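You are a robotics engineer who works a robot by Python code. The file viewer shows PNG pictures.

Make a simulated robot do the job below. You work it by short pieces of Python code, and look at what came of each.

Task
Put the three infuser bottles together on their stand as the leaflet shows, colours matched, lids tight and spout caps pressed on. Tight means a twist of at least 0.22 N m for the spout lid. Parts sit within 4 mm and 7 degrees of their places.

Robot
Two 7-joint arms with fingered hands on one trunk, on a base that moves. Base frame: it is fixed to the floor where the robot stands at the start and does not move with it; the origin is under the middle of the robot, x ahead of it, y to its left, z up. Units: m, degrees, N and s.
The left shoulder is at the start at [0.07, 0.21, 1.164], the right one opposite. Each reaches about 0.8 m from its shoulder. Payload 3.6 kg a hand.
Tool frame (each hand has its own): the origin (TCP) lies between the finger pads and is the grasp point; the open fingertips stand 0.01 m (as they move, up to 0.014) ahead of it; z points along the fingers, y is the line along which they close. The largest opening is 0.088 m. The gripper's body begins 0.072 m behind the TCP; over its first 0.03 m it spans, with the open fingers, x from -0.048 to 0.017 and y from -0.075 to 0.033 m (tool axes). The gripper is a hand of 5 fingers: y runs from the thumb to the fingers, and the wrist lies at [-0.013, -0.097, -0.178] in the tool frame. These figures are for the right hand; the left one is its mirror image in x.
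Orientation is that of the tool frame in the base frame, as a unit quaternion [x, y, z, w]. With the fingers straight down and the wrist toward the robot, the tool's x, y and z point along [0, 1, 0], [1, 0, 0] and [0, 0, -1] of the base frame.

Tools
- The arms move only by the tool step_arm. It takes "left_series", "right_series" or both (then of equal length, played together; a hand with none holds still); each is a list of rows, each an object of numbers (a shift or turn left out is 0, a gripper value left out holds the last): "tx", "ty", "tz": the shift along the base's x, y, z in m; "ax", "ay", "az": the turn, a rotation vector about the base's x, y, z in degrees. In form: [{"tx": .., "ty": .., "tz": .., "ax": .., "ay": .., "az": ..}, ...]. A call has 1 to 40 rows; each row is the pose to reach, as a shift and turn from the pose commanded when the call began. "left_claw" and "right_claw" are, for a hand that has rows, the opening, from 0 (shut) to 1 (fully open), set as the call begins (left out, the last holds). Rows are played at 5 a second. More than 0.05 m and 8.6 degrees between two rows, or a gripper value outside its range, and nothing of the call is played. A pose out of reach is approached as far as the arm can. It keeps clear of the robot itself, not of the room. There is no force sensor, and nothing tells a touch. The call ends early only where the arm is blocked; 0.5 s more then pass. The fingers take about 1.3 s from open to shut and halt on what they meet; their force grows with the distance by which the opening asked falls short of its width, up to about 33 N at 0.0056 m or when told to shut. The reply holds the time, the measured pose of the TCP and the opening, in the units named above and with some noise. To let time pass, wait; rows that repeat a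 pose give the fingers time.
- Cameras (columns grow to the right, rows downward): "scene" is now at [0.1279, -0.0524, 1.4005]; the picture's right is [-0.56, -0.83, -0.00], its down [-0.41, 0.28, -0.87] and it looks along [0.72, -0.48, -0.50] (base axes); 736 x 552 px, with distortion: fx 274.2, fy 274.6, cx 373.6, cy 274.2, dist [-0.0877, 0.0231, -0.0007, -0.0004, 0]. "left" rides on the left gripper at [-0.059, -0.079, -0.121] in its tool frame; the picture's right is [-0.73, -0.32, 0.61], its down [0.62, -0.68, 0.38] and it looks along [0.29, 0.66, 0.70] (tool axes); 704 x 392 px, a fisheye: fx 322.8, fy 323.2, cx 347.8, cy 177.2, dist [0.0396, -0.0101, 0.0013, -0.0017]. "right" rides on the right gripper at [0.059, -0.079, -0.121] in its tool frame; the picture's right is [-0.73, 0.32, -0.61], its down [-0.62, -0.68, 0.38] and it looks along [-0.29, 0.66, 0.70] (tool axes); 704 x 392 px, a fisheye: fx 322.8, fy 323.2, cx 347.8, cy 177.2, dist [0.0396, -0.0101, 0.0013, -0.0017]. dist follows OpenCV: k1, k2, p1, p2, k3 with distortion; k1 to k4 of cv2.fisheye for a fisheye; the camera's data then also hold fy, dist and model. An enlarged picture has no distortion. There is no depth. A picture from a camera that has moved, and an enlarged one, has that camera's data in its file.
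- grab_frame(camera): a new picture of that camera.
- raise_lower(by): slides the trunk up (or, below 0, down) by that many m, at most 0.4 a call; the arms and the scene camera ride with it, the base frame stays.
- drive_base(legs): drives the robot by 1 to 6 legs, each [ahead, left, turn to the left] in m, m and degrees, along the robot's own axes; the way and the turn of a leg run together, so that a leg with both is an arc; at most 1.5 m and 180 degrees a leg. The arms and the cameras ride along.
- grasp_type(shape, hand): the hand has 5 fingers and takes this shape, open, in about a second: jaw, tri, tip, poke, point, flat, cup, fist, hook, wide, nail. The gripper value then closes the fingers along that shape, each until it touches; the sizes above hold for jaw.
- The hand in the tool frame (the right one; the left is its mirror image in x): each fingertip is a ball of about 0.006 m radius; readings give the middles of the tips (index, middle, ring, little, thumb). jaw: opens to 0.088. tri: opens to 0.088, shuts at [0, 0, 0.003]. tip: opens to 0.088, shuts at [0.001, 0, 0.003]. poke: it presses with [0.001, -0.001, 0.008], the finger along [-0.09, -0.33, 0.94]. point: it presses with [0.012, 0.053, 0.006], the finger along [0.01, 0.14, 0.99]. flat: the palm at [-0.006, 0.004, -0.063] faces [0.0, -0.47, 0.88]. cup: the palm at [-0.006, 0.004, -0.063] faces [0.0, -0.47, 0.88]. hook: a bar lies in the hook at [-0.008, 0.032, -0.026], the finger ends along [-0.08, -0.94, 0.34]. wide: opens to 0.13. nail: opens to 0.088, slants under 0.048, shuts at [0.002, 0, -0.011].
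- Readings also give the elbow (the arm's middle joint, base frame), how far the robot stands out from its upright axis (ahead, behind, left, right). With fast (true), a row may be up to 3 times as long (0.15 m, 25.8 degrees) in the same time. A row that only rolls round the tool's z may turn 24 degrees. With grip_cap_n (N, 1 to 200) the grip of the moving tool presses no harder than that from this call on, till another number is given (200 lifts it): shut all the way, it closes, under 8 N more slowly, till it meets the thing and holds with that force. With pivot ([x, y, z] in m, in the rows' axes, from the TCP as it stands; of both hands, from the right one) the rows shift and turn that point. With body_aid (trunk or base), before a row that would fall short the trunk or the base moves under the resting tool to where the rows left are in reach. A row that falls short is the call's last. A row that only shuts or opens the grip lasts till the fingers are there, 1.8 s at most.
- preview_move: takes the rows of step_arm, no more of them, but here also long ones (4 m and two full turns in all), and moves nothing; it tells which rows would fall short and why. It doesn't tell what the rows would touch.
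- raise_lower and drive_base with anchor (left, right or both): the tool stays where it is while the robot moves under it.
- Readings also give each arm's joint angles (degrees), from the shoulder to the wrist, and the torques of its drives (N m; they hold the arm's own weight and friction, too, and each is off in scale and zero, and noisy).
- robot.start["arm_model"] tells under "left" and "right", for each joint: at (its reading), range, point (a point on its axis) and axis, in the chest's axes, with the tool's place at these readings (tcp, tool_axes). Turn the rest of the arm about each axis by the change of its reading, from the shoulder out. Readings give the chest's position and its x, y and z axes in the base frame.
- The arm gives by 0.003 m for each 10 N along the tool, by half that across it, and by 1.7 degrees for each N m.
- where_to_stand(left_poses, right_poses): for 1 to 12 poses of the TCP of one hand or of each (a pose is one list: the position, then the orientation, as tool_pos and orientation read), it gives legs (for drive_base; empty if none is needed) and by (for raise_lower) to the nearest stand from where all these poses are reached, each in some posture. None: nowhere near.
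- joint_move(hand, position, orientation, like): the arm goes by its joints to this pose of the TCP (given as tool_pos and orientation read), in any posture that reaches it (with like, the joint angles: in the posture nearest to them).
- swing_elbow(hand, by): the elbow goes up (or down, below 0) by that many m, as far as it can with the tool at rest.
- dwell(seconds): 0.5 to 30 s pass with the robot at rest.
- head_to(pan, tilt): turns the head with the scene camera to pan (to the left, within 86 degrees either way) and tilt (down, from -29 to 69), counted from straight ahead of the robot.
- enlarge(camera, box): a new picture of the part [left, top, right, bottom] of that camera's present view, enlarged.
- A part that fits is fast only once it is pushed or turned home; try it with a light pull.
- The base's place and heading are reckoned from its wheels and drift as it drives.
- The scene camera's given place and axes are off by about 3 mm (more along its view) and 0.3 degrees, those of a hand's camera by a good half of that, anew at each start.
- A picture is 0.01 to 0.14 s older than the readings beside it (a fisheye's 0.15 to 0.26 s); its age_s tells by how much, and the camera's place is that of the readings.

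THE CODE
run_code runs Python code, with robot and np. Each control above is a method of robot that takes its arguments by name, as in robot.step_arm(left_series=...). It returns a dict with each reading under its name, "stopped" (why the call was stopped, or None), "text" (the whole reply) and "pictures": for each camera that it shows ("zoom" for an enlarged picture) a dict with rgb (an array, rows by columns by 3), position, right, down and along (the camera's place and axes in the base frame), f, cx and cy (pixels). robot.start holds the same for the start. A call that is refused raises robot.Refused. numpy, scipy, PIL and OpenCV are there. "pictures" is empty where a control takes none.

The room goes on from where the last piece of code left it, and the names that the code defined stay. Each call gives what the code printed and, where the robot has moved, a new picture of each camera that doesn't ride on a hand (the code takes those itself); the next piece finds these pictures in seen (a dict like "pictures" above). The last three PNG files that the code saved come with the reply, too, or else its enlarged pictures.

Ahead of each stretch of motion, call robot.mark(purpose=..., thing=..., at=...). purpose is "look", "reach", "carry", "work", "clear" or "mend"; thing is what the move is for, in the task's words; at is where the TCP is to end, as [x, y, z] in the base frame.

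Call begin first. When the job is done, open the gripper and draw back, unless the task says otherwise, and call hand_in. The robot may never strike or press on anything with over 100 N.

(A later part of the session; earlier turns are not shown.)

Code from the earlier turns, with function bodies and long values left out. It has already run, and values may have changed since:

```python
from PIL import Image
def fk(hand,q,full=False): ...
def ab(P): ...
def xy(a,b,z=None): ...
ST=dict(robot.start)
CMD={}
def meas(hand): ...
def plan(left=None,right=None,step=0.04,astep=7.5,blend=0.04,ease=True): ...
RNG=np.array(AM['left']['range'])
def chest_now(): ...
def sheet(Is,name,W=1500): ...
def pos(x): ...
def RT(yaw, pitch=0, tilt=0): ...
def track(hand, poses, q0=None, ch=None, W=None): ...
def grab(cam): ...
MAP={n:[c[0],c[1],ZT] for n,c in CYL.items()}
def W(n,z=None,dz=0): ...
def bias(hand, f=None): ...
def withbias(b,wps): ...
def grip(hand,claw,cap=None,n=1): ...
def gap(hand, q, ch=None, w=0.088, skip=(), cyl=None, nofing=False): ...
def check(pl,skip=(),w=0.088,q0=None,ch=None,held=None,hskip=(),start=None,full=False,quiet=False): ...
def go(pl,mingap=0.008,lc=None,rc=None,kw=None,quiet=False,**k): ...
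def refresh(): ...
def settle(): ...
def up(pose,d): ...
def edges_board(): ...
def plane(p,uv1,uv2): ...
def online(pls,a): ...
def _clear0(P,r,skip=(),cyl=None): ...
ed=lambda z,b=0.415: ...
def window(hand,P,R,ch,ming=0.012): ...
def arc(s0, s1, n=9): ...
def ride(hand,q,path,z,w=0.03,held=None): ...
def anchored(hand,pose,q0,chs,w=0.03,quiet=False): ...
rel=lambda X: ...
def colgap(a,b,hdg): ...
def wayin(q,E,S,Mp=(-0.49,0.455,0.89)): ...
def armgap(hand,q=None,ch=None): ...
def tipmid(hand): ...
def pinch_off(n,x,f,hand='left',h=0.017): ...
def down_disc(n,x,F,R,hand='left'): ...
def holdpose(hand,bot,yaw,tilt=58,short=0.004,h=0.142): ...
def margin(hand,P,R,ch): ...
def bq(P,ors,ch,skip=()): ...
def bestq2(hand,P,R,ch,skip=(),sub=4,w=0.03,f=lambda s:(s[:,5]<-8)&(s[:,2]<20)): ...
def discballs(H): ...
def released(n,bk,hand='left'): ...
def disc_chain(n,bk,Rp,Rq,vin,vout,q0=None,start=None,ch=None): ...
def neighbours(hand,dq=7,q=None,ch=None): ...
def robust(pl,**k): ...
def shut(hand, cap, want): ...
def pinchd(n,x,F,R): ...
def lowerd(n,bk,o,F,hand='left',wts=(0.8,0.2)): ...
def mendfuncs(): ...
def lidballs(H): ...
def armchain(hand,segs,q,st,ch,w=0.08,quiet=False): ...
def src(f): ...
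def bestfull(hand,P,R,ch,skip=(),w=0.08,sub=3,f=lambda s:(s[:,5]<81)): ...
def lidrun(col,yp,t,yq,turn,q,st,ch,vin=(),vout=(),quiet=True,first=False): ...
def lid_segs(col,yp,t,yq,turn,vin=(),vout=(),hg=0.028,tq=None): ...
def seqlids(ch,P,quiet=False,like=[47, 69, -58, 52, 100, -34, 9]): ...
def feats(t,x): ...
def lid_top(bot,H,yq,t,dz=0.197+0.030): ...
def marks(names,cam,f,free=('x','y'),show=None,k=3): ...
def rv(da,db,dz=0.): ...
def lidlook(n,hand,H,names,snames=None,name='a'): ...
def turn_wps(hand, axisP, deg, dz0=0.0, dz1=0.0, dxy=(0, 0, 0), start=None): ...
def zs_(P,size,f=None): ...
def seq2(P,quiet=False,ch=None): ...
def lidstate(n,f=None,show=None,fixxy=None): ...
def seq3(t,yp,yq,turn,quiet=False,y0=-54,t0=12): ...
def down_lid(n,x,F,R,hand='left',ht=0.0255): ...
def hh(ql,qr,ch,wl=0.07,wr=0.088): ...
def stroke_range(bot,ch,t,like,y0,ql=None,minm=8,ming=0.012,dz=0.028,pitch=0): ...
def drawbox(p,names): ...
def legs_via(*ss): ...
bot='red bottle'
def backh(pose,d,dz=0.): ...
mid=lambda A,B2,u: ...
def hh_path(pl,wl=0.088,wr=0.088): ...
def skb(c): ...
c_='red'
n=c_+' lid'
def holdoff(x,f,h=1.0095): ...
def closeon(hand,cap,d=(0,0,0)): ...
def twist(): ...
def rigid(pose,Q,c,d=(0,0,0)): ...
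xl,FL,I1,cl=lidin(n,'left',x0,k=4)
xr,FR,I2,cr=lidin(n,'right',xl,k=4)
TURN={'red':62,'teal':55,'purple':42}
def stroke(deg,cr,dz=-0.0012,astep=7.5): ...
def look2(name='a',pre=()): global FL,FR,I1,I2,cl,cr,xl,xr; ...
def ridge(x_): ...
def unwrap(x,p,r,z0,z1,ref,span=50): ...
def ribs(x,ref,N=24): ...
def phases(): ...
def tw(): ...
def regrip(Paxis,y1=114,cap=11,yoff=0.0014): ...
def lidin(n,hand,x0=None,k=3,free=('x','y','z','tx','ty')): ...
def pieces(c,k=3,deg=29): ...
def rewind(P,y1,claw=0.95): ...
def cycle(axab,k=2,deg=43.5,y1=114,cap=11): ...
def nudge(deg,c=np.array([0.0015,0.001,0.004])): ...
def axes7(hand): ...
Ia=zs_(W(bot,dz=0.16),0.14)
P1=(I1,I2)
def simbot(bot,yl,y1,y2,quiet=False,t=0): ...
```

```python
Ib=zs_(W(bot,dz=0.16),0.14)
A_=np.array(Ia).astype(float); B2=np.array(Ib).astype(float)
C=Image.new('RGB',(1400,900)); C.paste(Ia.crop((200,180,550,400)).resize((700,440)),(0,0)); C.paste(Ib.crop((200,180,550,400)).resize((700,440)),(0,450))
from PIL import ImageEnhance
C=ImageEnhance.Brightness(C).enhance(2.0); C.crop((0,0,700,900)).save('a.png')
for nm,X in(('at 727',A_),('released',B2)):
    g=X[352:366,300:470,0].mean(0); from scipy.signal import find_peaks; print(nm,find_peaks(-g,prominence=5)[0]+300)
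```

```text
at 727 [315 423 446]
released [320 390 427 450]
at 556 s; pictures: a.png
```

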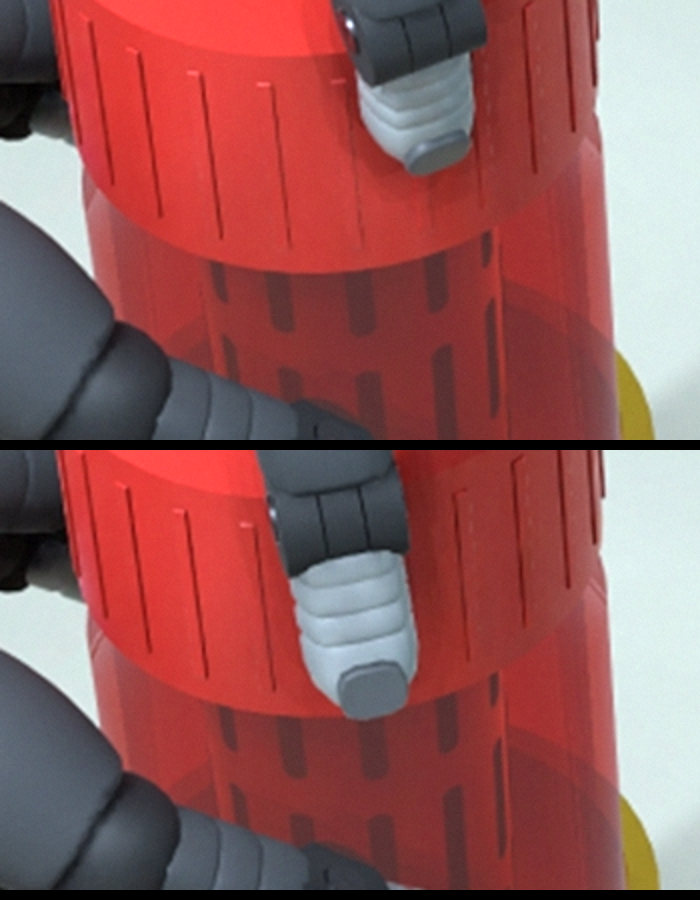

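```python
robot.mark(purpose='clear',thing='red bottle',at=[float(v) for v in backh(CMD['left'],0.075,0.012)[0]])
grip('left',1.0); T=np.array(ST['left_fingertips']); assert T[0,1]-T[4,1]>0.094
xl,FL,I1,cl=lidin(n,'left',xl); holdoff(xl,FL)
old=c_; c_='teal'; bot=c_+' bottle'; n=c_+' lid'; YL,Y1=72,122
HP=holdpose('left',bot,YL,short=0.005); RP=(W(bot,z=1.056+0.029),RT(Y1,0,0))
pl=plan(left=[backh(CMD['left'],0.075,0.012),backh(HP,0.085,0.012),backh(HP,0.06,0.008)],right=[up(CMD['right'],0.062),(RP[0]+[0,0,0.055],RT(Y1-8,0,0)),(RP[0]+[0,0,0.045],RP[1])],blend=0.02); hh_path(pl); check(pl,skip=('!red lid',),full=True)
```

```text
t 560.9 width 0.082 tips [[-0.0072, 0.0455, 0.0037], [0.0083, 0.05, 0.003], [0.0209, -0.0063, -0.0472], [0.0306, -0.0073, -0.0513], [-0.0005, -0.0501, 0.0012]] torq [16.19, 0.11, 5.07, 5.53, -0.04, 0.81, -0.03] None
  left red lid room [0.2573 0.224  1.0495] grip point in tool [-57.5  -7.3 -31.4] lean [-0.2   0.22] in 105/149
bottle axis from the tips: ahead 2.0, toward fingers -5.5, TCP z 1.0089
hand to hand 53 ('cam', 'thumb')
left rows 13 gap 7 mm red bottle/thumb row 0 | margin 28 j6 row 11 | miss 0.0000 | end q [23, 17, -46, 109, -1, -53, 101] elbow [ 0.12 -0.3   1.02]
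    [47, 21, -55, 77, 42, -30, 77] 8 red bottle/thumb
    [46, 24, -55, 79, 44, -30, 76] 15 red bottle/thumb
    [46, 27, -55, 81, 46, -30, 75] 27 red bottle/thumb
    [45, 30, -54, 84, 48, -30, 74] 41 red bottle/thumb
    [41, 31, -51, 90, 40, -33, 81] 37 red bottle/finger
    [38, 30, -49, 95, 32, -36, 86] 26 red bottle/finger
    [34, 28, -47, 99, 25, -40, 91] 18 red bottle/finger
    [31, 27, -46, 103, 18, -43, 94] 15 red bottle/finger
    [28, 25, -45, 107, 12, -47, 97] 17 red bottle/finger
    [25, 23, -45, 110, 7, -50, 99] 25 red bottle/finger
    [23, 20, -45, 111, 2, -53, 101] 30 red bottle/finger
    [23, 18, -46, 110, 0, -53, 101] 27 red bottle/finger
    [23, 17, -46, 109, -1, -53, 101] 24 red bottle/finger
right rows 13 gap 19 mm red basket/finger row 0 | margin 22 j6 row 1 | miss 0.0001 | end q [97, 41, -97, 87, 115, -55, -33] elbow [-0.22  0.28  1.32]
    [105, 14, -116, 75, 73, -57, 73] 25 red basket/finger
    [108, 15, -114, 76, 77, -59, 69] 55 disc1 knob/finger
    [109, 19, -113, 80, 78, -55, 62] 49 teal lid/thumb
    [109, 23, -113, 84, 79, -52, 55] 37 teal lid spout/thumb
    [109, 27, -112, 87, 81, -49, 46] 25 teal lid spout/thumb
    [108, 30, -111, 89, 85, -47, 36] 19 teal lid spout/thumb
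    [107, 33, -109, 90, 90, -46, 25] 19 teal lid spout/thumb
    [106, 36, -107, 91, 95, -46, 13] 19 teal lid spout/thumb
    [104, 39, -105, 91, 100, -47, 1] 22 teal lid spout/thumb
    [102, 41, -102, 91, 106, -49, -11] 30 teal lid spout/thumb
    [100, 42, -100, 90, 111, -52, -22] 37 teal lid spout/thumb
    [98, 41, -98, 88, 114, -54, -30] 35 teal lid spout/thumb
    [97, 41, -97, 87, 115, -55, -33] 33 teal lid/thumb
at 561 s; pictures: scene, 1580_zoom.png
```

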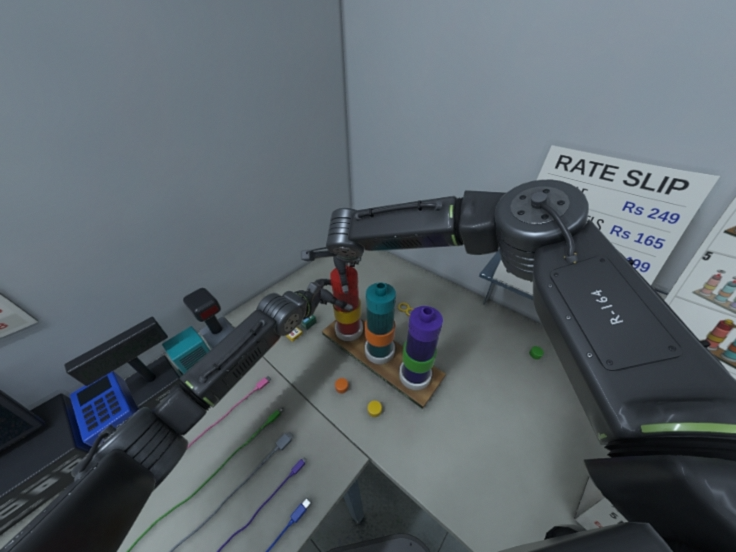

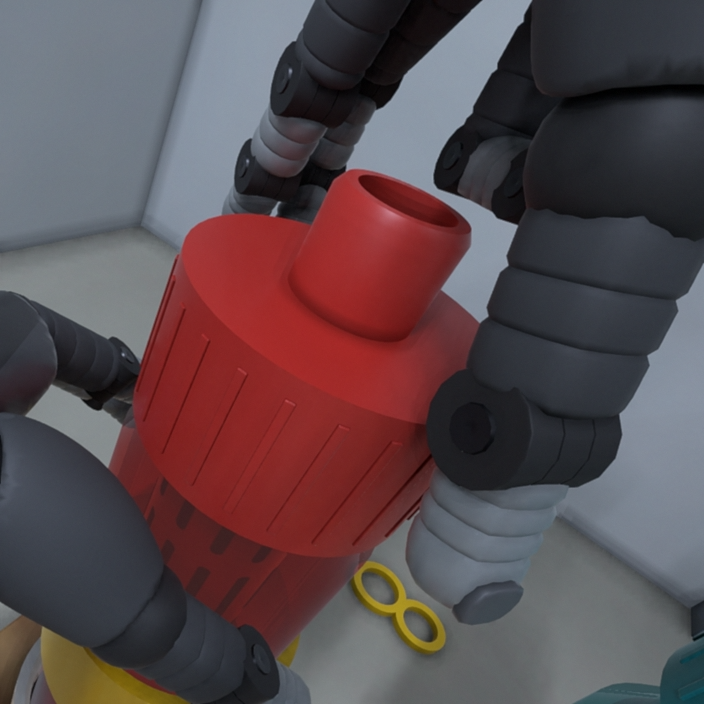

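```python
b1=backh(CMD['left'],0.088,0.012); b1=(b1[0]+b1[1].apply([0,-0.003,0]),b1[1])
pl=plan(left=[b1,backh(HP,0.095,0.012),backh(HP,0.06,0.008)],right=[up(CMD['right'],0.068),(RP[0]+[0,0,0.06],RT(Y1-8,0,0)),(RP[0]+[0,0,0.045],RP[1])],blend=0.02); hh_path(pl)
robot.mark(purpose='reach',thing='teal bottle and its spout lid',at=[float(v) for v in HP[0]])
go(pl,mingap=0.006,skip=('!red lid',)); settle()
f=grab('scene'); lidstate('red lid',f); marks(['yellow sleeve','ringR','ringT','ringP'],'scene',f)
xl=None; look2(); bl=bias('left',FL); br=bias('right',FR); print(bl[0],br[0]); holdoff(xl,FL)
```

```text
hand to hand 54 ('cam', 'cam')
left rows 13 gap 8 mm red bottle/thumb row 0 | margin 28 j6 row 11 | miss 0.0001 | end q [23, 17, -46, 109, -1, -53, 101] elbow [ 0.12 -0.3   1.02]
right rows 13 gap 19 mm red basket/finger row 0 | margin 22 j6 row 1 | miss 0.0001 | end q [97, 41, -97, 87, 115, -56, -33] elbow [-0.22  0.28  1.32]
t 565.0 stopped=None
 left p [ 0.8275 -0.4753  1.0186] err(mm) [0.9 1.2 1.1] aerr [ 0.1 -0.3  0.1] w 0.0820 q [23, 17, -46, 109, -1, -53, 101] elb [ 0.54 -0.11  1.02]
 right p [ 0.8436 -0.5381  1.1291] err(mm) [ 0.4  1.2 -0.9] aerr [ 0.  0. -0.] w 0.0872 q [99, 41, -99, 87, 116, -55, -33] elb [ 0.56 -0.79  1.32]
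NOTE ["left joints allow a turn about the tool's z of: [340.0, -30.0]", "right joints allow a turn about the tool's z of: [150.0, -40.0]"]
[137, 137, 137, 136] 154 0.36
red lid free fit [0.2571 0.2234 1.0498] lean [ 0.59 -0.28] | on the bottle axis: z 1.0471, across 0.0 mm
[43, 42, 41] 44 0.21
   scene yellow sleeve off map a,b,z [-0.6 -0.4  0. ] in 43/44 {'x': 0.07, 'y': 0.05}
[29, 29, 28] 40 0.4
   scene ringR off map a,b,z [0.2 0.2 0. ] in 29/40 {'x': 0.1, 'y': 0.07}
[50, 50, 50] 66 0.27
   scene ringT off map a,b,z [-0.1  0.   0. ] in 50/66 {'x': 0.06, 'y': 0.04}
[57, 57, 57] 68 0.28
   scene ringP off map a,b,z [-0.   0.2  0. ] in 57/68 {'x': 0.04, 'y': 0.04}
  left teal lid room [0.1451 0.2239 1.0561] grip point in tool [-88.2  -1.3  20.1] lean [ 0.46 -0.31] in 127/173
  right teal lid room [0.1444 0.2232 1.0559] grip point in tool [ 0.1 -0.2 49.4] lean [ 0.22 -0.16] in 137/157
[-0.0013 -0.0002  0.0004] [ 0.0012 -0.0013 -0.0004]
bottle axis from the tips: ahead 61.1, toward fingers -1.7, TCP z 1.0171
at 565 s; pictures: scene, a.png
```

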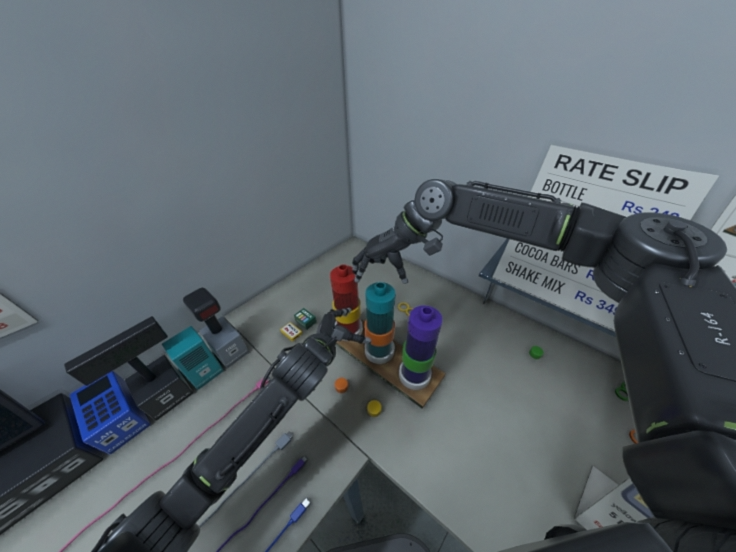

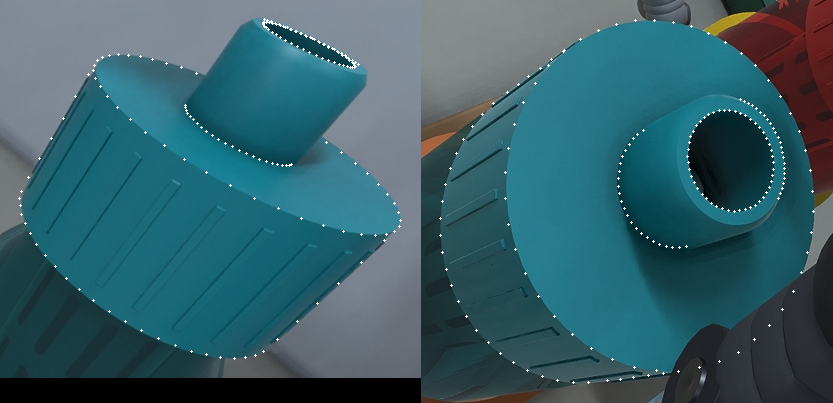

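```python
def move_in(YL,Y1):
    AXm=(pos(xl)+pos(xr))/2
    HP=holdpose('left',bot,YL,short=0.005); HP=(HP[0]+(pos(xl)-W(bot))*[1,1,0]+HP[1].apply([0,0.002,0])+[0,0,-0.001],HP[1]); RP=(pos(xr)+[0,0,0.029]-RT(Y1,0,0).apply([0,0.001,0]),RT(Y1,0,0))
    pl=plan(left=withbias(bl,[backh(HP,0.03,0.003),HP]),right=withbias(br,[up(RP,0.025),RP]),blend=0.012,step=0.025); assert hh_path(pl)>0.008
    go(pl,mingap=0.003,skip=skb(c_)); settle(); look2(); holdoff(xl,FL); return AXm
AXT=move_in(YL,Y1)
```

```text
hand to hand 20 ('finger', 'finger')
left rows 3 gap 6 mm teal bottle/fold row 2 | margin 28 j6 row 0 | miss 0.0000 | end q [27, 7, -48, 97, -5, -51, 102] elbow [ 0.11 -0.24  1.02]
right rows 3 gap 26 mm disc2 knob/fold row 2 | margin 27 j6 row 0 | miss 0.0001 | end q [94, 41, -101, 87, 114, -50, -35] elbow [-0.22  0.29  1.3 ]
t 566.6 stopped=None
 left p [ 0.8422 -0.5332  1.01  ] err(mm) [ 0.1 -0.1  1.1] aerr [-0.1 -0.2  0.3] w 0.0820 q [26, 7, -47, 98, -5, -51, 101] elb [ 0.55 -0.17  1.02]
 right p [ 0.8448 -0.5386  1.0838] err(mm) [ 2.3  1.6 -0.8] aerr [ 0.2  0.  -0.1] w 0.0872 q [94, 41, -99, 87, 113, -51, -35] elb [ 0.57 -0.79  1.3 ]
NOTE ["left joints allow a turn about the tool's z of: [340.0, -40.0]", "right joints allow a turn about the tool's z of: [160.0, -40.0]"]
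  left teal lid room [0.1456 0.2237 1.0564] grip point in tool [-63.9  -1.2 -32.8] lean [-0.24  0.14] in 120/164
  right teal lid room [0.1445 0.2252 1.0558] grip point in tool [0.7 0.3 4.2] lean [0.27 0.11] in 85/112
bottle axis from the tips: ahead 3.3, toward fingers -1.1, TCP z 1.0099
at 567 s; pictures: scene, a.png
```

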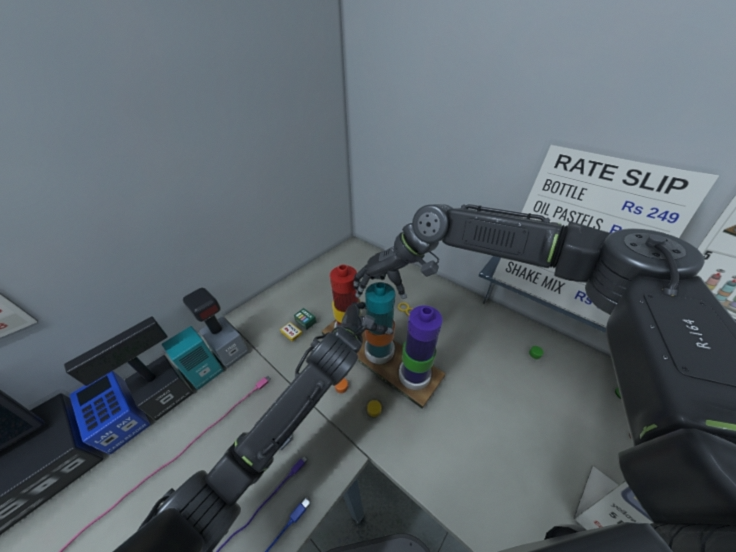

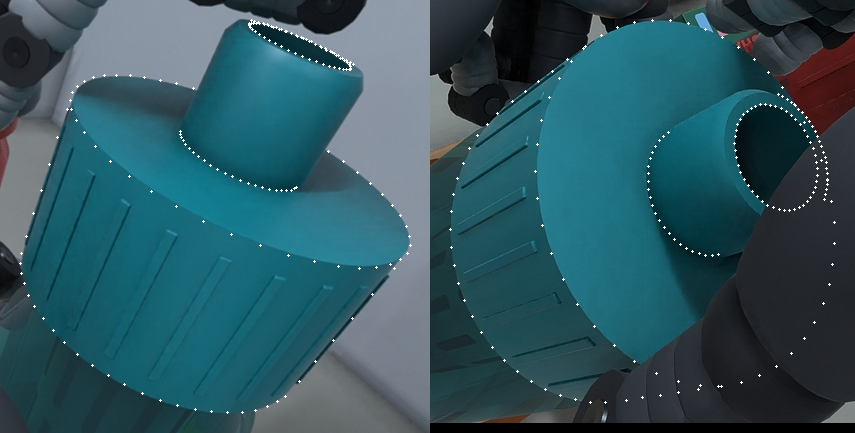

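```python
robot.mark(purpose='work',thing='teal spout lid: screw tight while the bottle is held',at=[float(v) for v in CMD['right'][0]])
closeon('right',11,CMD['right'][1].apply([0,-0.0005,0]))
closeon('left',18,backh(CMD['left'],-0.0013)[0]-CMD['left'][0])
settle(); twist(); look2(); holdoff(xl,FL); phases(); print(ST['left_fingertips'])
```

```text
right closed: t 569.0 tips y [ 0.041   0.0366 -0.0344] torq [14.27, -0.22, 5.8, -0.13, 0.3, 0.46, -0.1] None
left closed: t 570.0 tips y [ 0.0427  0.036  -0.0393] torq [12.46, -2.58, 3.17, 6.52, -0.25, 0.72, -0.05] None
 left err [-0.3  0.5  2.4] aerr [-0.06 -0.25  0.28] wrist [-0.55, 0.73, -0.03] | right err [-0.1 -0.   0.9] aerr [ 0.21  0.03 -0.11] wrist [0.33, 0.26, -0.09] |
  left teal lid room [0.1438 0.2238 1.0571] grip point in tool [-63.5  -1.3 -34. ] lean [-0.08  0.18] in 123/162
  right teal lid room [0.1444 0.2265 1.0565] grip point in tool [-0.2  1.2  4.4] lean [0.37 0.08] in 75/108
bottle axis from the tips: ahead 2.1, toward fingers -1.3, TCP z 1.0102
ribs in the room (6.7, 0.61) ribs in the right hand (0.9, 0.58) lid over the left TCP 71.9
[[-0.0071, 0.0396, 0.0043], [0.0085, 0.0344, 0.0036], [0.0198, -0.0064, -0.0486], [0.0302, -0.0077, -0.0536], [0.0, -0.0362, 0.0036]]
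at 571 s; pictures: scene, a.png
```

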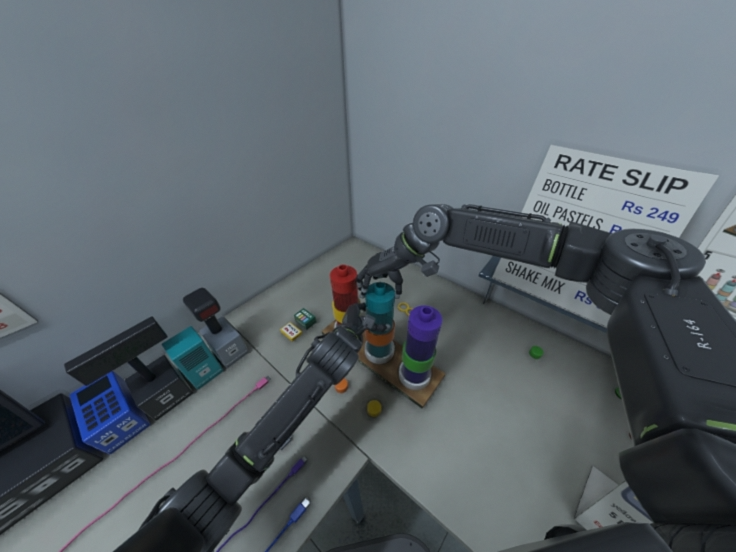

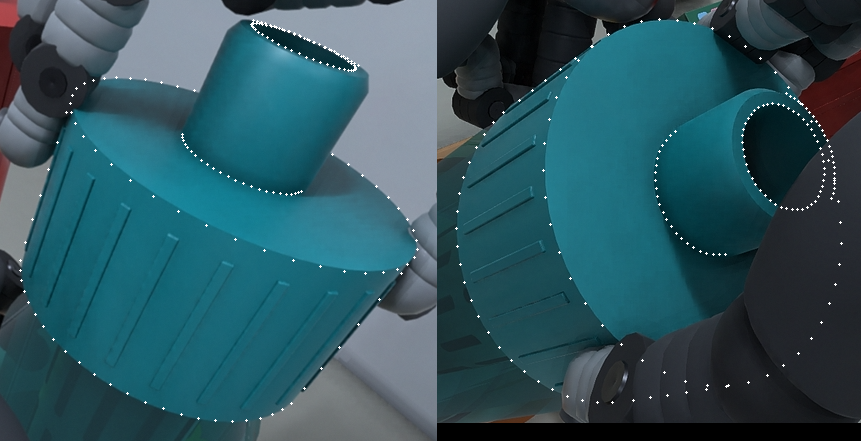

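```python
AXcmd=CMD['right'][0]+CMD['right'][1].apply(cr*[1,1,0]); Z0=CMD['right'][0][2]+0.0005; T0=TURN[c_]
def cyc(deg,k=1,first=False,cap=11,yoff=0.001):
    dzt=0.004*(TURN[c_]-T0)/360; MAP[n][2]=1.056-dzt-0.0005; refresh()
    if not first:
        P=np.array([AXcmd[0],AXcmd[1],Z0-dzt])-RT(Y1,0,0).apply([0,yoff,0]); rewind(P,Y1); closeon('right',cap)
    for i in range(k):
        c=CMD['right'][1].inv().apply((AXcmd-CMD['right'][0])*[1,1,0]); stroke(deg/k,c,dz=-0.004*deg/k/360); a_,t_=tw()
        if a_>0.65 or abs(t_)>0.2: print('resists'); settle(); twist(); look2(); phases(); return True
    look2(); phases(); return False
t_=cyc(95,first=True)
if not t_: t_=cyc(95)
```

```text
hand to hand 24 ('finger', 'finger')
right rows 15 gap 25 mm disc2 knob/fold row 14 | margin 3 j6 row 14 | miss 0.0000 | end q [104, 28, -112, 103, 61, -78, 103] elbow [-0.17  0.26  1.34]
NOTE ["right joints allow a turn about the tool's z of: [60.0, -140.0]"]
turned 150.0 q [110, 26, -120, 103, 66, -72, 106]
 left err [0.1 0.1 2.6] aerr [-0.08 -0.11  0.2 ] wrist [-0.88, 0.38, 0.0] | right err [-1.  -0.3 -0.3] aerr [-0.03  0.25  0.07] wrist [-0.19, -0.45, -0.07] |
  left teal lid room [0.1453 0.2254 1.0561] grip point in tool [-62.9  -0.6 -32.7] lean [ 0.34 -0.63] in 47/62
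  right teal lid room [0.1453 0.2258 1.0542] grip point in tool [0.4 2.1 4. ] lean [ 0.24 -0.57] in 84/118
ribs in the room (3.5, 0.7) ribs in the right hand (1.3, 0.64) lid over the left TCP 70.7
hand to hand 18 ('finger', 'finger')
right rows 7 gap 25 mm purple lid/thumb row 4 | margin 11 j6 row 0 | miss 0.0000 | end q [98, 40, -107, 87, 119, -47, -38] elbow [-0.22  0.28  1.32]
NOTE ["right joints allow a turn about the tool's z of: [30.0, -50.0]"]
right closed: t 579.4 tips y [ 0.0353  0.0365 -0.0346] torq [13.9, -0.08, 5.27, -0.74, 0.16, 0.19, -0.08] None
hand to hand 24 ('finger', 'finger')
right rows 15 gap 25 mm disc2 knob/fold row 14 | margin 10 j6 row 14 | miss 0.0000 | end q [112, 25, -122, 103, 66, -71, 107] elbow [-0.16  0.25  1.38]
NOTE ["right joints allow a turn about the tool's z of: [60.0, -60.0]"]
turned 245.0 q [111, 25, -121, 103, 65, -72, 107]
 left err [-0.4 -1.2  0.7] aerr [-0.03 -0.22 -0.02] wrist [-1.07, 0.05, 0.03] | right err [ 0.9  0.7 -1.4] aerr [0.1  0.06 0.15] wrist [-0.08, -0.68, -0.13] |
  left teal lid room [0.1439 0.2245 1.0543] grip point in tool [-62.1  -0.8 -32.1] lean [ 0.19 -0.83] in 47/66
  right teal lid room [0.1446 0.225  1.0537] grip point in tool [-1.4  1.3  3.7] lean [ 0.02 -0.49] in 81/109
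ribs in the room (13.1, 0.65) ribs in the right hand (11.7, 0.63) lid over the left TCP 69.7
at 583 s; pictures: scene, a.png
```

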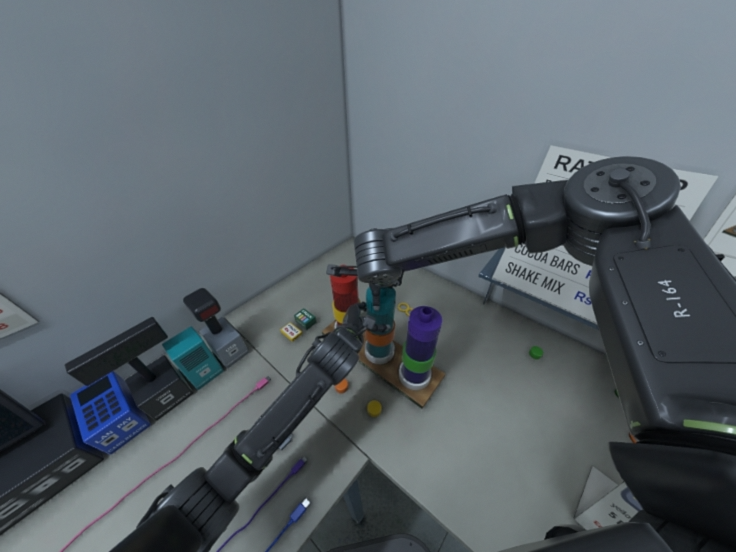

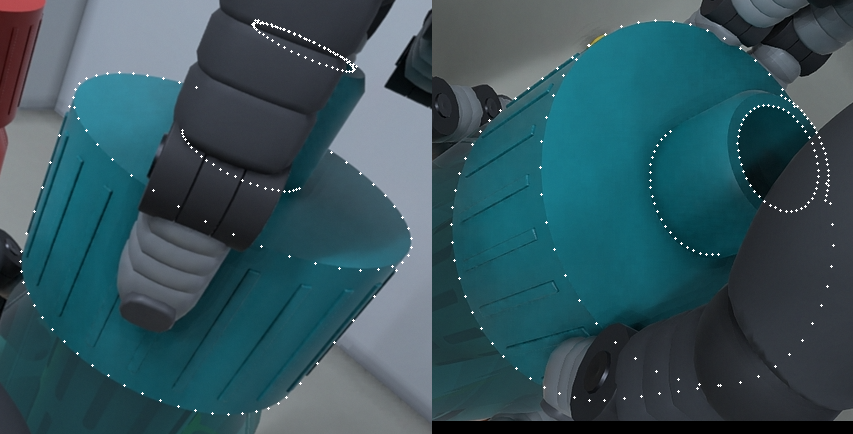

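```python
for i in range(4):
    t_=cyc(95)
    assert np.linalg.norm(ab(pos(xr))[:2]-MAP[bot][:2])<0.004
    if t_: break
marks(['ringR','ringT','ringP'],'scene',grab('scene'))
```

```text
hand to hand 17 ('finger', 'finger')
right rows 7 gap 25 mm disc2 knob/fold row 6 | margin 12 j6 row 0 | miss 0.0000 | end q [98, 40, -107, 86, 119, -47, -38] elbow [-0.22  0.28  1.32]
NOTE ["right joints allow a turn about the tool's z of: [160.0, -50.0]"]
right closed: t 588.6 tips y [ 0.0427  0.0404 -0.0319] torq [13.98, -0.28, 5.23, -0.5, 0.17, 0.4, -0.12] None
hand to hand 21 ('finger', 'finger')
right rows 15 gap 24 mm disc2 knob/fold row 14 | margin 10 j6 row 14 | miss 0.0000 | end q [111, 25, -121, 103, 66, -71, 107] elbow [-0.16  0.25  1.37]
NOTE ["right joints allow a turn about the tool's z of: [60.0, -140.0]"]
turned 340.0 q [110, 26, -120, 103, 65, -72, 107]
 left err [ 0.1 -1.7  1.7] aerr [-0.15 -0.13  0.02] wrist [-0.84, -0.59, -0.06] | right err [ 0.5  0.  -0.7] aerr [-0.26 -0.02 -0.11] wrist [-0.72, -0.89, -0.12] |
  left teal lid room [0.1452 0.228  1.0536] grip point in tool [-62.6   1.7 -29.7] lean [ 0.52 -0.61] in 51/64
  right teal lid room [0.1451 0.2285 1.0538] grip point in tool [-1.7  4.3  3.4] lean [ 0.87 -1.23] in 72/107
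ribs in the room (9.7, 0.63) ribs in the right hand (8.7, 0.63) lid over the left TCP 68.8
hand to hand 18 ('finger', 'finger')
right rows 7 gap 24 mm disc2 knob/fold row 6 | margin 11 j6 row 0 | miss 0.0000 | end q [98, 40, -107, 87, 119, -47, -38] elbow [-0.22  0.28  1.31]
NOTE ["right joints allow a turn about the tool's z of: [30.0, -50.0]"]
right closed: t 598.2 tips y [ 0.0384  0.0395 -0.0329] torq [14.12, -0.45, 5.86, -0.57, 0.31, 0.44, -0.06] None
hand to hand 21 ('finger', 'finger')
right rows 15 gap 23 mm disc2 knob/fold row 14 | margin 10 j6 row 14 | miss 0.0000 | end q [111, 25, -122, 103, 66, -71, 107] elbow [-0.16  0.25  1.38]
NOTE ["right joints allow a turn about the tool's z of: [60.0, -60.0]"]
turned 435.0 q [111, 25, -122, 103, 66, -71, 107]
 left err [-2.1 -1.8  1.1] aerr [-0.03 -0.22 -0.02] wrist [-0.96, -0.48, -0.02] | right err [-0.4 -0.1  0.9] aerr [ 0.14  0.21 -0.11] wrist [-0.17, -0.91, -0.13] |
  left teal lid room [0.1442 0.2261 1.0524] grip point in tool [-61.3   0.6 -29.8] lean [ 0.73 -1.23] in 56/72
  right teal lid room [0.1444 0.228  1.0516] grip point in tool [-1.2  2.7  3.8] lean [ 0.22 -1.15] in 69/107
ribs in the room (5.4, 0.66) ribs in the right hand (4.4, 0.66) lid over the left TCP 67.8
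hand to hand 17 ('finger', 'finger')
right rows 7 gap 23 mm disc2 knob/fold row 6 | margin 12 j6 row 0 | miss 0.0000 | end q [98, 40, -108, 87, 120, -47, -38] elbow [-0.22  0.28  1.32]
NOTE ["right joints allow a turn about the tool's z of: [160.0, -50.0]"]
right closed: t 607.5 tips y [ 0.0394  0.0395 -0.0321] torq [13.85, 0.25, 5.88, -0.43, 0.34, 0.46, -0.09] None
hand to hand 22 ('finger', 'finger')
right rows 15 gap 22 mm disc2 knob/fold row 14 | margin 10 j6 row 14 | miss 0.0001 | end q [111, 25, -122, 103, 66, -71, 107] elbow [-0.16  0.25  1.37]
NOTE ["right joints allow a turn about the tool's z of: [60.0, -140.0]"]
turned 530.0 q [110, 26, -120, 103, 65, -72, 107]
 left err [-0.6  0.   0.4] aerr [-0.06 -0.27 -0.08] wrist [-0.76, -0.19, -0.02] | right err [ 1.5 -0.9  0. ] aerr [ 0.    0.   -0.11] wrist [-0.2, -0.7, -0.12] |
  left teal lid room [0.1444 0.2262 1.0513] grip point in tool [-60.7   0.3 -29.2] lean [ 0.03 -0.53] in 52/70
  right teal lid room [0.1441 0.2279 1.0511] grip point in tool [-1.5  2.4  3.9] lean [-0.02 -0.97] in 75/106
ribs in the room (1.2, 0.68) ribs in the right hand (13.7, 0.66) lid over the left TCP 66.9
hand to hand 15 ('finger', 'finger')
right rows 7 gap 22 mm disc2 knob/fold row 6 | margin 11 j6 row 0 | miss 0.0000 | end q [98, 40, -107, 86, 119, -47, -38] elbow [-0.22  0.28  1.31]
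NOTE ["right joints allow a turn about the tool's z of: [30.0, -50.0]"]
right closed: t 617.3 tips y [ 0.0394  0.0397 -0.0319] torq [14.39, 0.27, 5.97, -0.31, 0.34, 0.52, -0.05] None
hand to hand 19 ('finger', 'finger')
right rows 15 gap 21 mm disc2 knob/fold row 14 | margin 11 j6 row 14 | miss 0.0000 | end q [111, 25, -123, 103, 66, -70, 108] elbow [-0.16  0.25  1.38]
NOTE ["right joints allow a turn about the tool's z of: [60.0, -60.0]"]
turned 625.0 q [112, 25, -122, 103, 66, -71, 107]
 left err [-0.5  0.2  1.1] aerr [ 0.03 -0.14 -0.05] wrist [-0.86, -0.2, 0.03] | right err [ 0.1 -0.1 -1.2] aerr [-0.02  0.26  0.24] wrist [-0.38, -0.86, -0.1] |
  left teal lid room [0.1439 0.2261 1.0505] grip point in tool [-60.1  -0.1 -28.4] lean [ 0.76 -1.42] in 43/61
  right teal lid room [0.1424 0.2275 1.0493] grip point in tool [-2.   3.1  3.6] lean [ 0.49 -1.25] in 73/107
ribs in the room (11.9, 0.63) ribs in the right hand (9.3, 0.62) lid over the left TCP 66.0
[19, 17, 16] 38 1.06
   scene ringR off map a,b,z [ 0.5 -0.1  0. ] in 19/38 {'x': 0.13, 'y': 0.1}
[61, 61, 61] 72 0.3
   scene ringT off map a,b,z [ 0.1 -0.   0. ] in 61/72 {'x': 0.05, 'y': 0.04}
[60, 60, 60] 70 0.25
   scene ringP off map a,b,z [0.1 0.  0. ] in 60/70 {'x': 0.04, 'y': 0.04}
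at 621 s; pictures: scene, a.png
```

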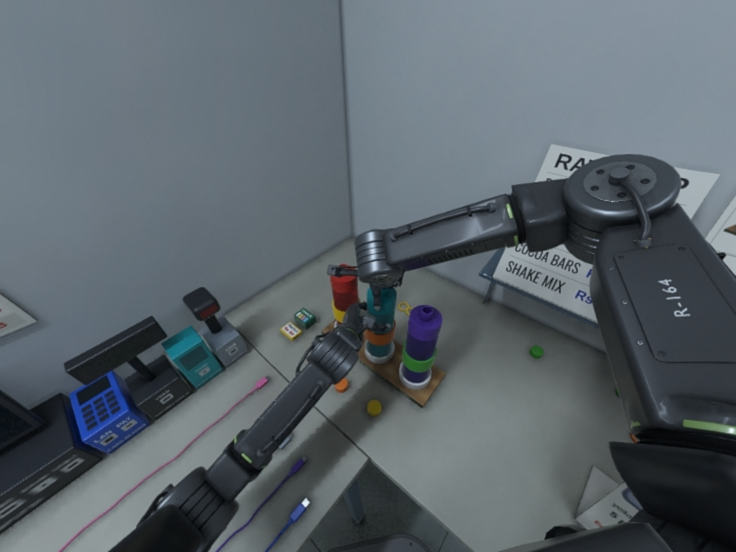

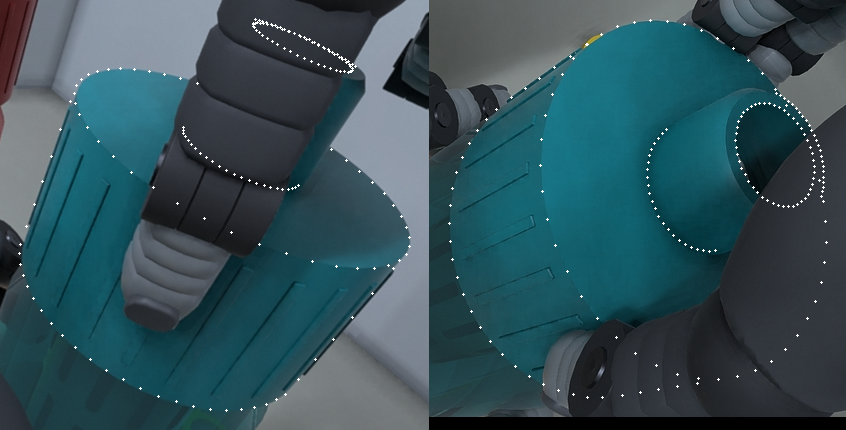

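```python
def regrip2(cap=11,y1=None):
    global AXcmd
    y1=y1 or Y1; dzt=0.004*(TURN[c_]-T0)/360; MAP[n][2]=1.056-dzt-0.0005; refresh()
    P=np.array([AXcmd[0],AXcmd[1],Z0-dzt])-RT(y1,0,0).apply([0,0.001,0]); rewind(P,y1); closeon('right',cap); look2(); phases()
    AXcmd=CMD['right'][0]+CMD['right'][1].apply(cr*[1,1,0])
def piece(deg):
    c=CMD['right'][1].inv().apply((AXcmd-CMD['right'][0])*[1,1,0])
    if deg<=8.4: nudge(deg,c)
    else: stroke(deg,c,dz=-0.004*deg/360)
    a_,t_=tw(); return a_>0.65 or t_>0.17
regrip2(); print(ab(AXcmd))
for d_ in (60,25):
    t_=piece(d_)
    if t_: break
settle(); twist(); look2(); phases()
```

```text
hand to hand 15 ('finger', 'finger')
right rows 7 gap 21 mm disc2 knob/fold row 6 | margin 13 j6 row 0 | miss 0.0000 | end q [98, 40, -108, 86, 120, -47, -39] elbow [-0.22  0.28  1.31]
NOTE ["right joints allow a turn about the tool's z of: [160.0, -50.0]"]
right closed: t 626.7 tips y [ 0.0366  0.0381 -0.0337] torq [14.52, -0.15, 5.6, -0.62, 0.26, 0.33, -0.07] None
  left teal lid room [0.1463 0.2271 1.0504] grip point in tool [-59.4   1.2 -29.6] lean [ 0.5  -0.19] in 113/159
  right teal lid room [0.1474 0.2259 1.05  ] grip point in tool [-3.   1.6  3.4] lean [ 0.84 -0.25] in 66/101
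ribs in the room (11.3, 0.57) ribs in the right hand (4.9, 0.57) lid over the left TCP 66.0
[0.1466 0.2275 1.0787]
hand to hand 19 ('finger', 'finger')
right rows 10 gap 19 mm disc2 knob/fold row 9 | margin 22 j3 row 6 | miss 0.0001 | end q [112, 34, -124, 106, 63, -47, 74] elbow [-0.2   0.27  1.37]
NOTE ["right joints allow a turn about the tool's z of: [100.0, -110.0]"]
turned 685.0 q [109, 36, -120, 106, 62, -50, 73]
 left err [-0.  -0.9  1.2] aerr [-0.04 -0.14  0.12] wrist [-0.47, 0.31, -0.03] | right err [-1.3 -0.5 -0.7] aerr [ 0.08  0.08 -0.07] wrist [-0.25, -0.1, -0.08] |
hand to hand 26 ('thumb', 'thumb')
right rows 5 gap 18 mm disc2 knob/fold row 4 | margin 14 j6 row 4 | miss 0.0001 | end q [108, 29, -119, 104, 61, -67, 97] elbow [-0.17  0.26  1.36]
NOTE ["right joints allow a turn about the tool's z of: [70.0, -130.0]"]
turned 710.0 q [108, 29, -119, 104, 62, -67, 97]
 left err [-0.  -0.7  1.3] aerr [-0.11 -0.16 -0.06] wrist [-0.37, 0.34, -0.05] | right err [ 0.1  1.7 -0.6] aerr [0.06 0.32 0.19] wrist [-0.38, -0.24, 0.02] |
 left err [ 0.1 -0.7  1.3] aerr [-0.11 -0.16 -0.06] wrist [-0.42, 0.28, -0.1] | right err [ 0.1  1.6 -0.7] aerr [-0.1   0.35  0.19] wrist [-0.28, -0.12, -0.02] |
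  left teal lid room [0.1442 0.2253 1.0495] grip point in tool [-58.5   0.9 -28.7] lean [ 0.38 -0.31] in 56/71
  right teal lid room [0.1459 0.225  1.0498] grip point in tool [-3.5  0.9  2.9] lean [ 0.66 -0.3 ] in 71/103
ribs in the room (4.3, 0.67) ribs in the right hand (7.2, 0.61) lid over the left TCP 64.8
at 631 s; pictures: scene, a.png
```

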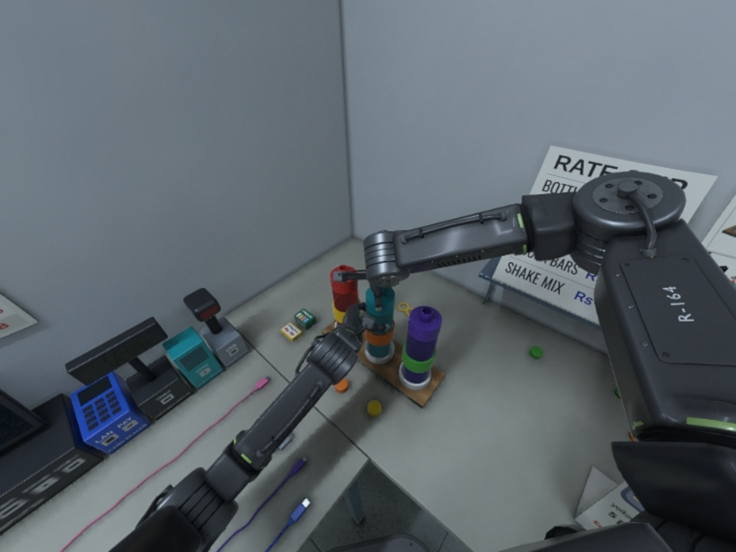

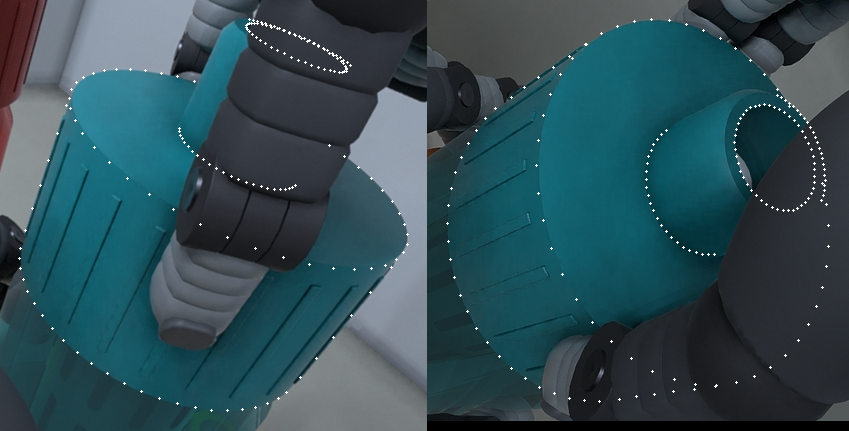

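```python
def twl():
    p,R=meas('left'); return np.degrees((R*CMD['left'][1].inv()).as_rotvec())[2]
Ia=zs_(W(bot,dz=0.16),0.14)
for i in range(3):
    piece(8); a_,t_=tw()
    if t_>0.24 and a_>0.6: break
settle(); twist(); look2(); phases(); print(np.round(ST['right_joint angles']),axes7('right')); sheet([Ia,zs_(W(bot,dz=0.16),0.14)],'b')
```

```text
right rows 2 gap 18 mm disc2 knob/fold row 1 | margin 9 j6 row 1 | miss 0.0001 | end q [108, 27, -118, 102, 63, -72, 104] elbow [-0.16  0.25  1.36]
NOTE ["right joints allow a turn about the tool's z of: [60.0, -140.0]"]
turned 718.0
 left err [-0.1 -1.1  1.4] aerr [-0.08 -0.12 -0.16] wrist [-0.49, 0.16, -0.06] | right err [ 0.1  1.2 -0.5] aerr [0.04 0.16 0.56] wrist [-0.49, -0.43, 0.1] |
right rows 2 gap 18 mm disc2 knob/fold row 1 | margin 5 j6 row 1 | miss 0.0001 | end q [108, 24, -119, 100, 66, -76, 110] elbow [-0.15  0.24  1.36]
NOTE ["right joints allow a turn about the tool's z of: [50.0, -70.0]"]
turned 726.0
 left err [-0.2 -0.8  1.4] aerr [-0.06 -0.02 -0.32] wrist [-0.55, 0.08, 0.02] | right err [-0.1  1.5 -0.5] aerr [0.   0.   0.66] wrist [-0.39, -0.46, 0.14] |
right rows 2 gap 18 mm disc2 knob/fold row 1 | margin 3 j6 row 1 | miss 0.0001 | end q [109, 20, -121, 97, 70, -78, 117] elbow [-0.13  0.23  1.37]
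NOTE ["right joints allow a turn about the tool's z of: [50.0, -70.0]"]
turned 734.0
 left err [-0.  -1.   1.5] aerr [-0.14  0.04 -0.36] wrist [-0.58, -0.09, -0.02] | right err [ 1.5  0.7 -1.1] aerr [0.32 0.13 1.07] wrist [-0.46, -0.6, 0.21] |
 left err [-0.  -0.9  1.4] aerr [-0.13 -0.04 -0.5 ] wrist [-0.49, -0.16, 0.0] | right err [ 1.5  0.6 -1.1] aerr [0.32 0.13 1.07] wrist [-0.42, -0.59, 0.2] |
  left teal lid room [0.1457 0.2259 1.0498] grip point in tool [-58.5   0.7 -28.4] lean [ 0.65 -0.4 ] in 86/117
  right teal lid room [0.1441 0.2258 1.0482] grip point in tool [-3.5  0.9  3.5] lean [ 0.5  -0.78] in 65/102
ribs in the room (12.2, 0.52) ribs in the right hand (9.3, 0.64) lid over the left TCP 64.7
[ 112.   19. -124.   98.   72.  -75.  117.] [-0.47  0.53 -0.8 ]
at 635 s; pictures: scene, a.png, b.png
```

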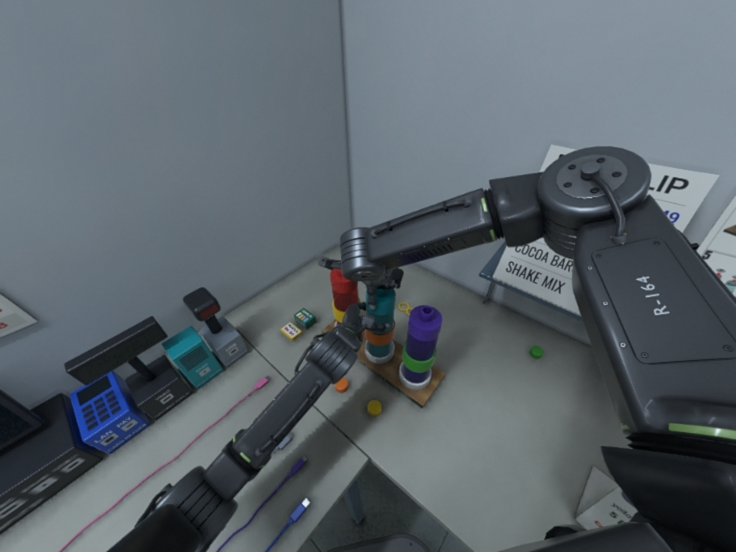

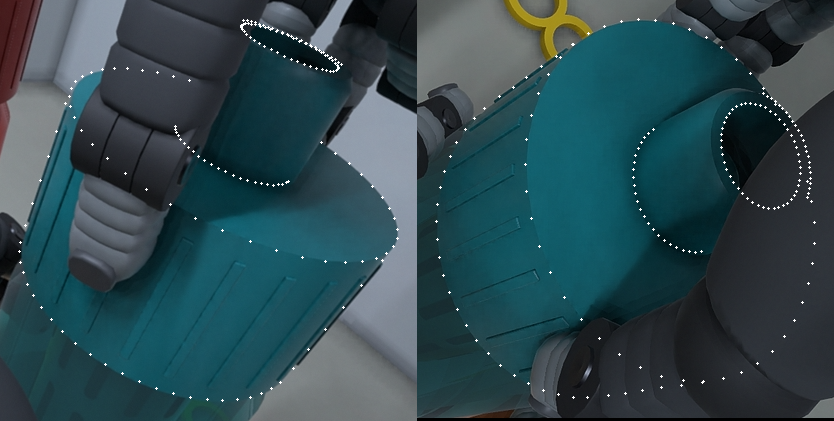

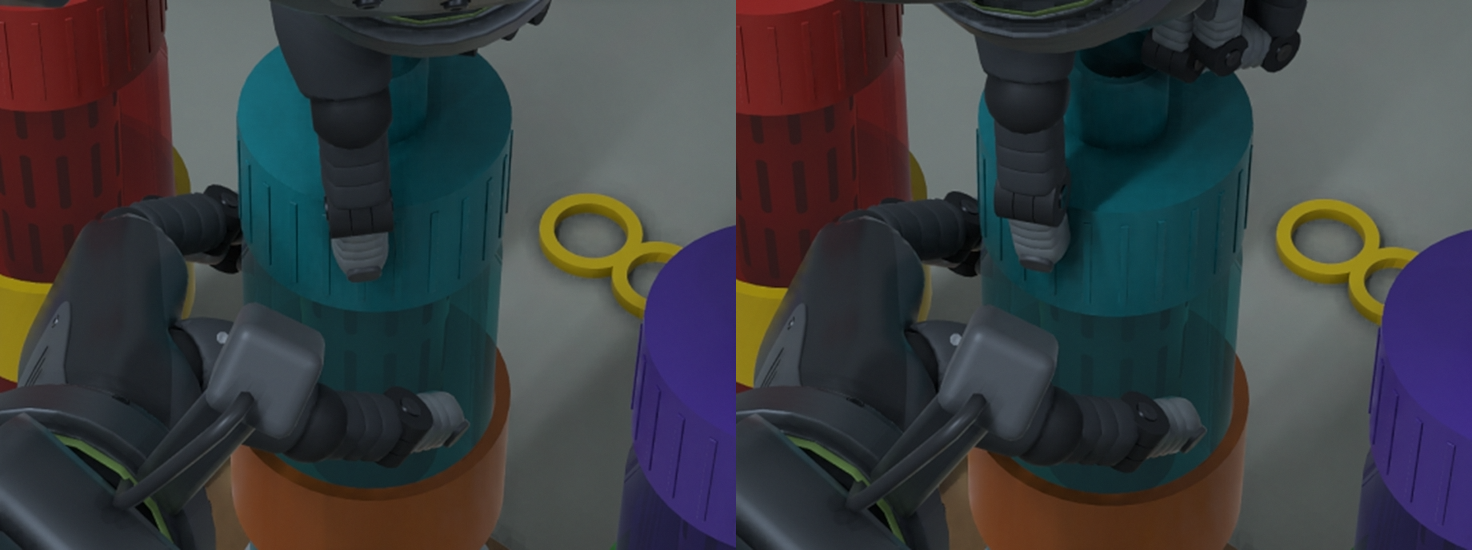

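```python
robot.mark(purpose='clear',thing='teal spout lid',at=[float(v) for v in up(CMD['right'],0.055)[0]])
grip('right',1.0); twist(); look2(); phases(); holdoff(xl,FL)
MAP[n][2]=1.0485; refresh()
def simbot(bot,yl,y1,y2,quiet=False,t=0,ycur=13):
    c=bot.split()[0]; ch=chest_now(); HP=holdpose('left',bot,yl,short=0.005); RP=(W(bot,z=1.056+0.029),RT(y1,0,t))
    L=[backh(CMD['left'],0.088,0.012),backh(HP,0.095,0.012),backh(HP,0.035,0.003),HP]; Rr=[(CMD['right'][0]+[0,0,0.068],RT(ycur+30,0,0)),(RP[0]+[0,0,0.06],RT(y1-8,0,t)),RP]
    pl=plan(left=L,right=Rr,blend=0.02); cc=check(pl,skip=skb(c)+skb(c_),quiet=quiet); ql,q=cc['left'],cc['right']; out=[]
    for rep in range(2):
        P=W(bot,z=1.049+0.029) if rep else RP[0]
        tr=track('right',[(P,RT(y,0,t)) for y in np.linspace(y1,y2,20)],q); m=min(np.minimum(q_-RNG[:,0],RNG[:,1]-q_).min() for q_,e in tr); g=min(hh(ql,q_,ch,0.07,0.084)[0] for q_,e in tr); g2=min(gap('right',q_,ch,0.088,skb(c))[0] for q_,e in tr)
        out.append('m%.0f hh%.0f g%.0f miss%.3f %s'%(m,g*1000,g2*1000,max(e for q_,e in tr),np.round(tr[-1][0]).astype(int).tolist())); q=track('right',[(P,RT(y,0,t)) for y in np.linspace(y2,y1,20)],tr[-1][0])[-1][0]
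    print(bot,yl,y1,y2,out)
for a_ in ((62,116,30),(70,122,34),(78,127,32)): simbot('purple bottle',*a_)
```

```text
t 639.9 width 0.083 tips [[0.0068, 0.0499, 0.0019], [-0.008, 0.0497, 0.0042], [-0.0208, -0.006, -0.0467], [-0.0299, -0.0068, -0.052], [0.0001, -0.0499, 0.0015]] torq [14.2, 0.43, 4.48, -1.72, -0.32, -0.12, -0.08] None
 left err [1.8 1.3 2. ] aerr [-0.06 -0.    0.04] wrist [-0.51, 0.55, -0.08] | right err [ 1.6  0.2 -0.8] aerr [0.21 0.09 0.3 ] wrist [-0.32, -0.12, -0.08] |
  left teal lid room [0.1466 0.226  1.0486] grip point in tool [-58.3   1.  -28.9] lean [ 0.85 -0.12] in 77/107
  right teal lid room [0.1457 0.2258 1.0495] grip point in tool [-2.1  0.2  3.9] lean [ 0.65 -0.33] in 78/102
ribs in the room (0.3, 0.54) ribs in the right hand (11.5, 0.63) lid over the left TCP 64.8
bottle axis from the tips: ahead 3.4, toward fingers 0.9, TCP z 1.0088
left rows 16 gap 5 mm purple bottle/fold row 15 | margin 25 j4 row 8 | miss 0.0001 | end q [23, 3, -56, 102, -8, -53, 100] elbow [ 0.07 -0.24  1.01]
right rows 16 gap 22 mm disc2 knob/fold row 0 | margin 6 j6 row 0 | miss 0.0001 | end q [110, 61, -119, 112, 111, -41, -27] elbow [-0.34  0.29  1.33]
purple bottle 62 116 30 ['m4 hh18 g25 miss0.000 [113, 47, -121, 128, 56, -77, 107]', 'm5 hh12 g20 miss0.000 [114, 46, -124, 128, 55, -76, 108]']
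left rows 17 gap 5 mm purple bottle/fold row 16 | margin 20 j6 row 10 | miss 0.0001 | end q [19, -1, -56, 102, -19, -58, 106] elbow [ 0.04 -0.23  1.  ]
right rows 17 gap 22 mm disc2 knob/fold row 0 | margin 6 j6 row 0 | miss 0.0001 | end q [108, 60, -117, 109, 116, -45, -37] elbow [-0.33  0.29  1.33]
purple bottle 70 122 34 ['m6 hh18 g25 miss0.000 [113, 49, -121, 129, 55, -75, 103]', 'm8 hh12 g20 miss0.000 [114, 48, -124, 129, 54, -73, 104]']
left rows 17 gap 5 mm purple bottle/fold row 16 | margin 14 j6 row 11 | miss 0.0001 | end q [16, -6, -56, 101, -30, -63, 111] elbow [ 0.02 -0.23  1.  ]
right rows 17 gap 22 mm disc2 knob/fold row 0 | margin 6 j6 row 0 | miss 0.0001 | end q [106, 59, -114, 107, 120, -48, -44] elbow [-0.33  0.29  1.32]
purple bottle 78 127 32 ['m4 hh19 g25 miss0.000 [112, 48, -120, 129, 55, -77, 105]', 'm6 hh13 g20 miss0.000 [113, 47, -123, 128, 55, -75, 106]']
at 640 s; pictures: scene, a.png
```

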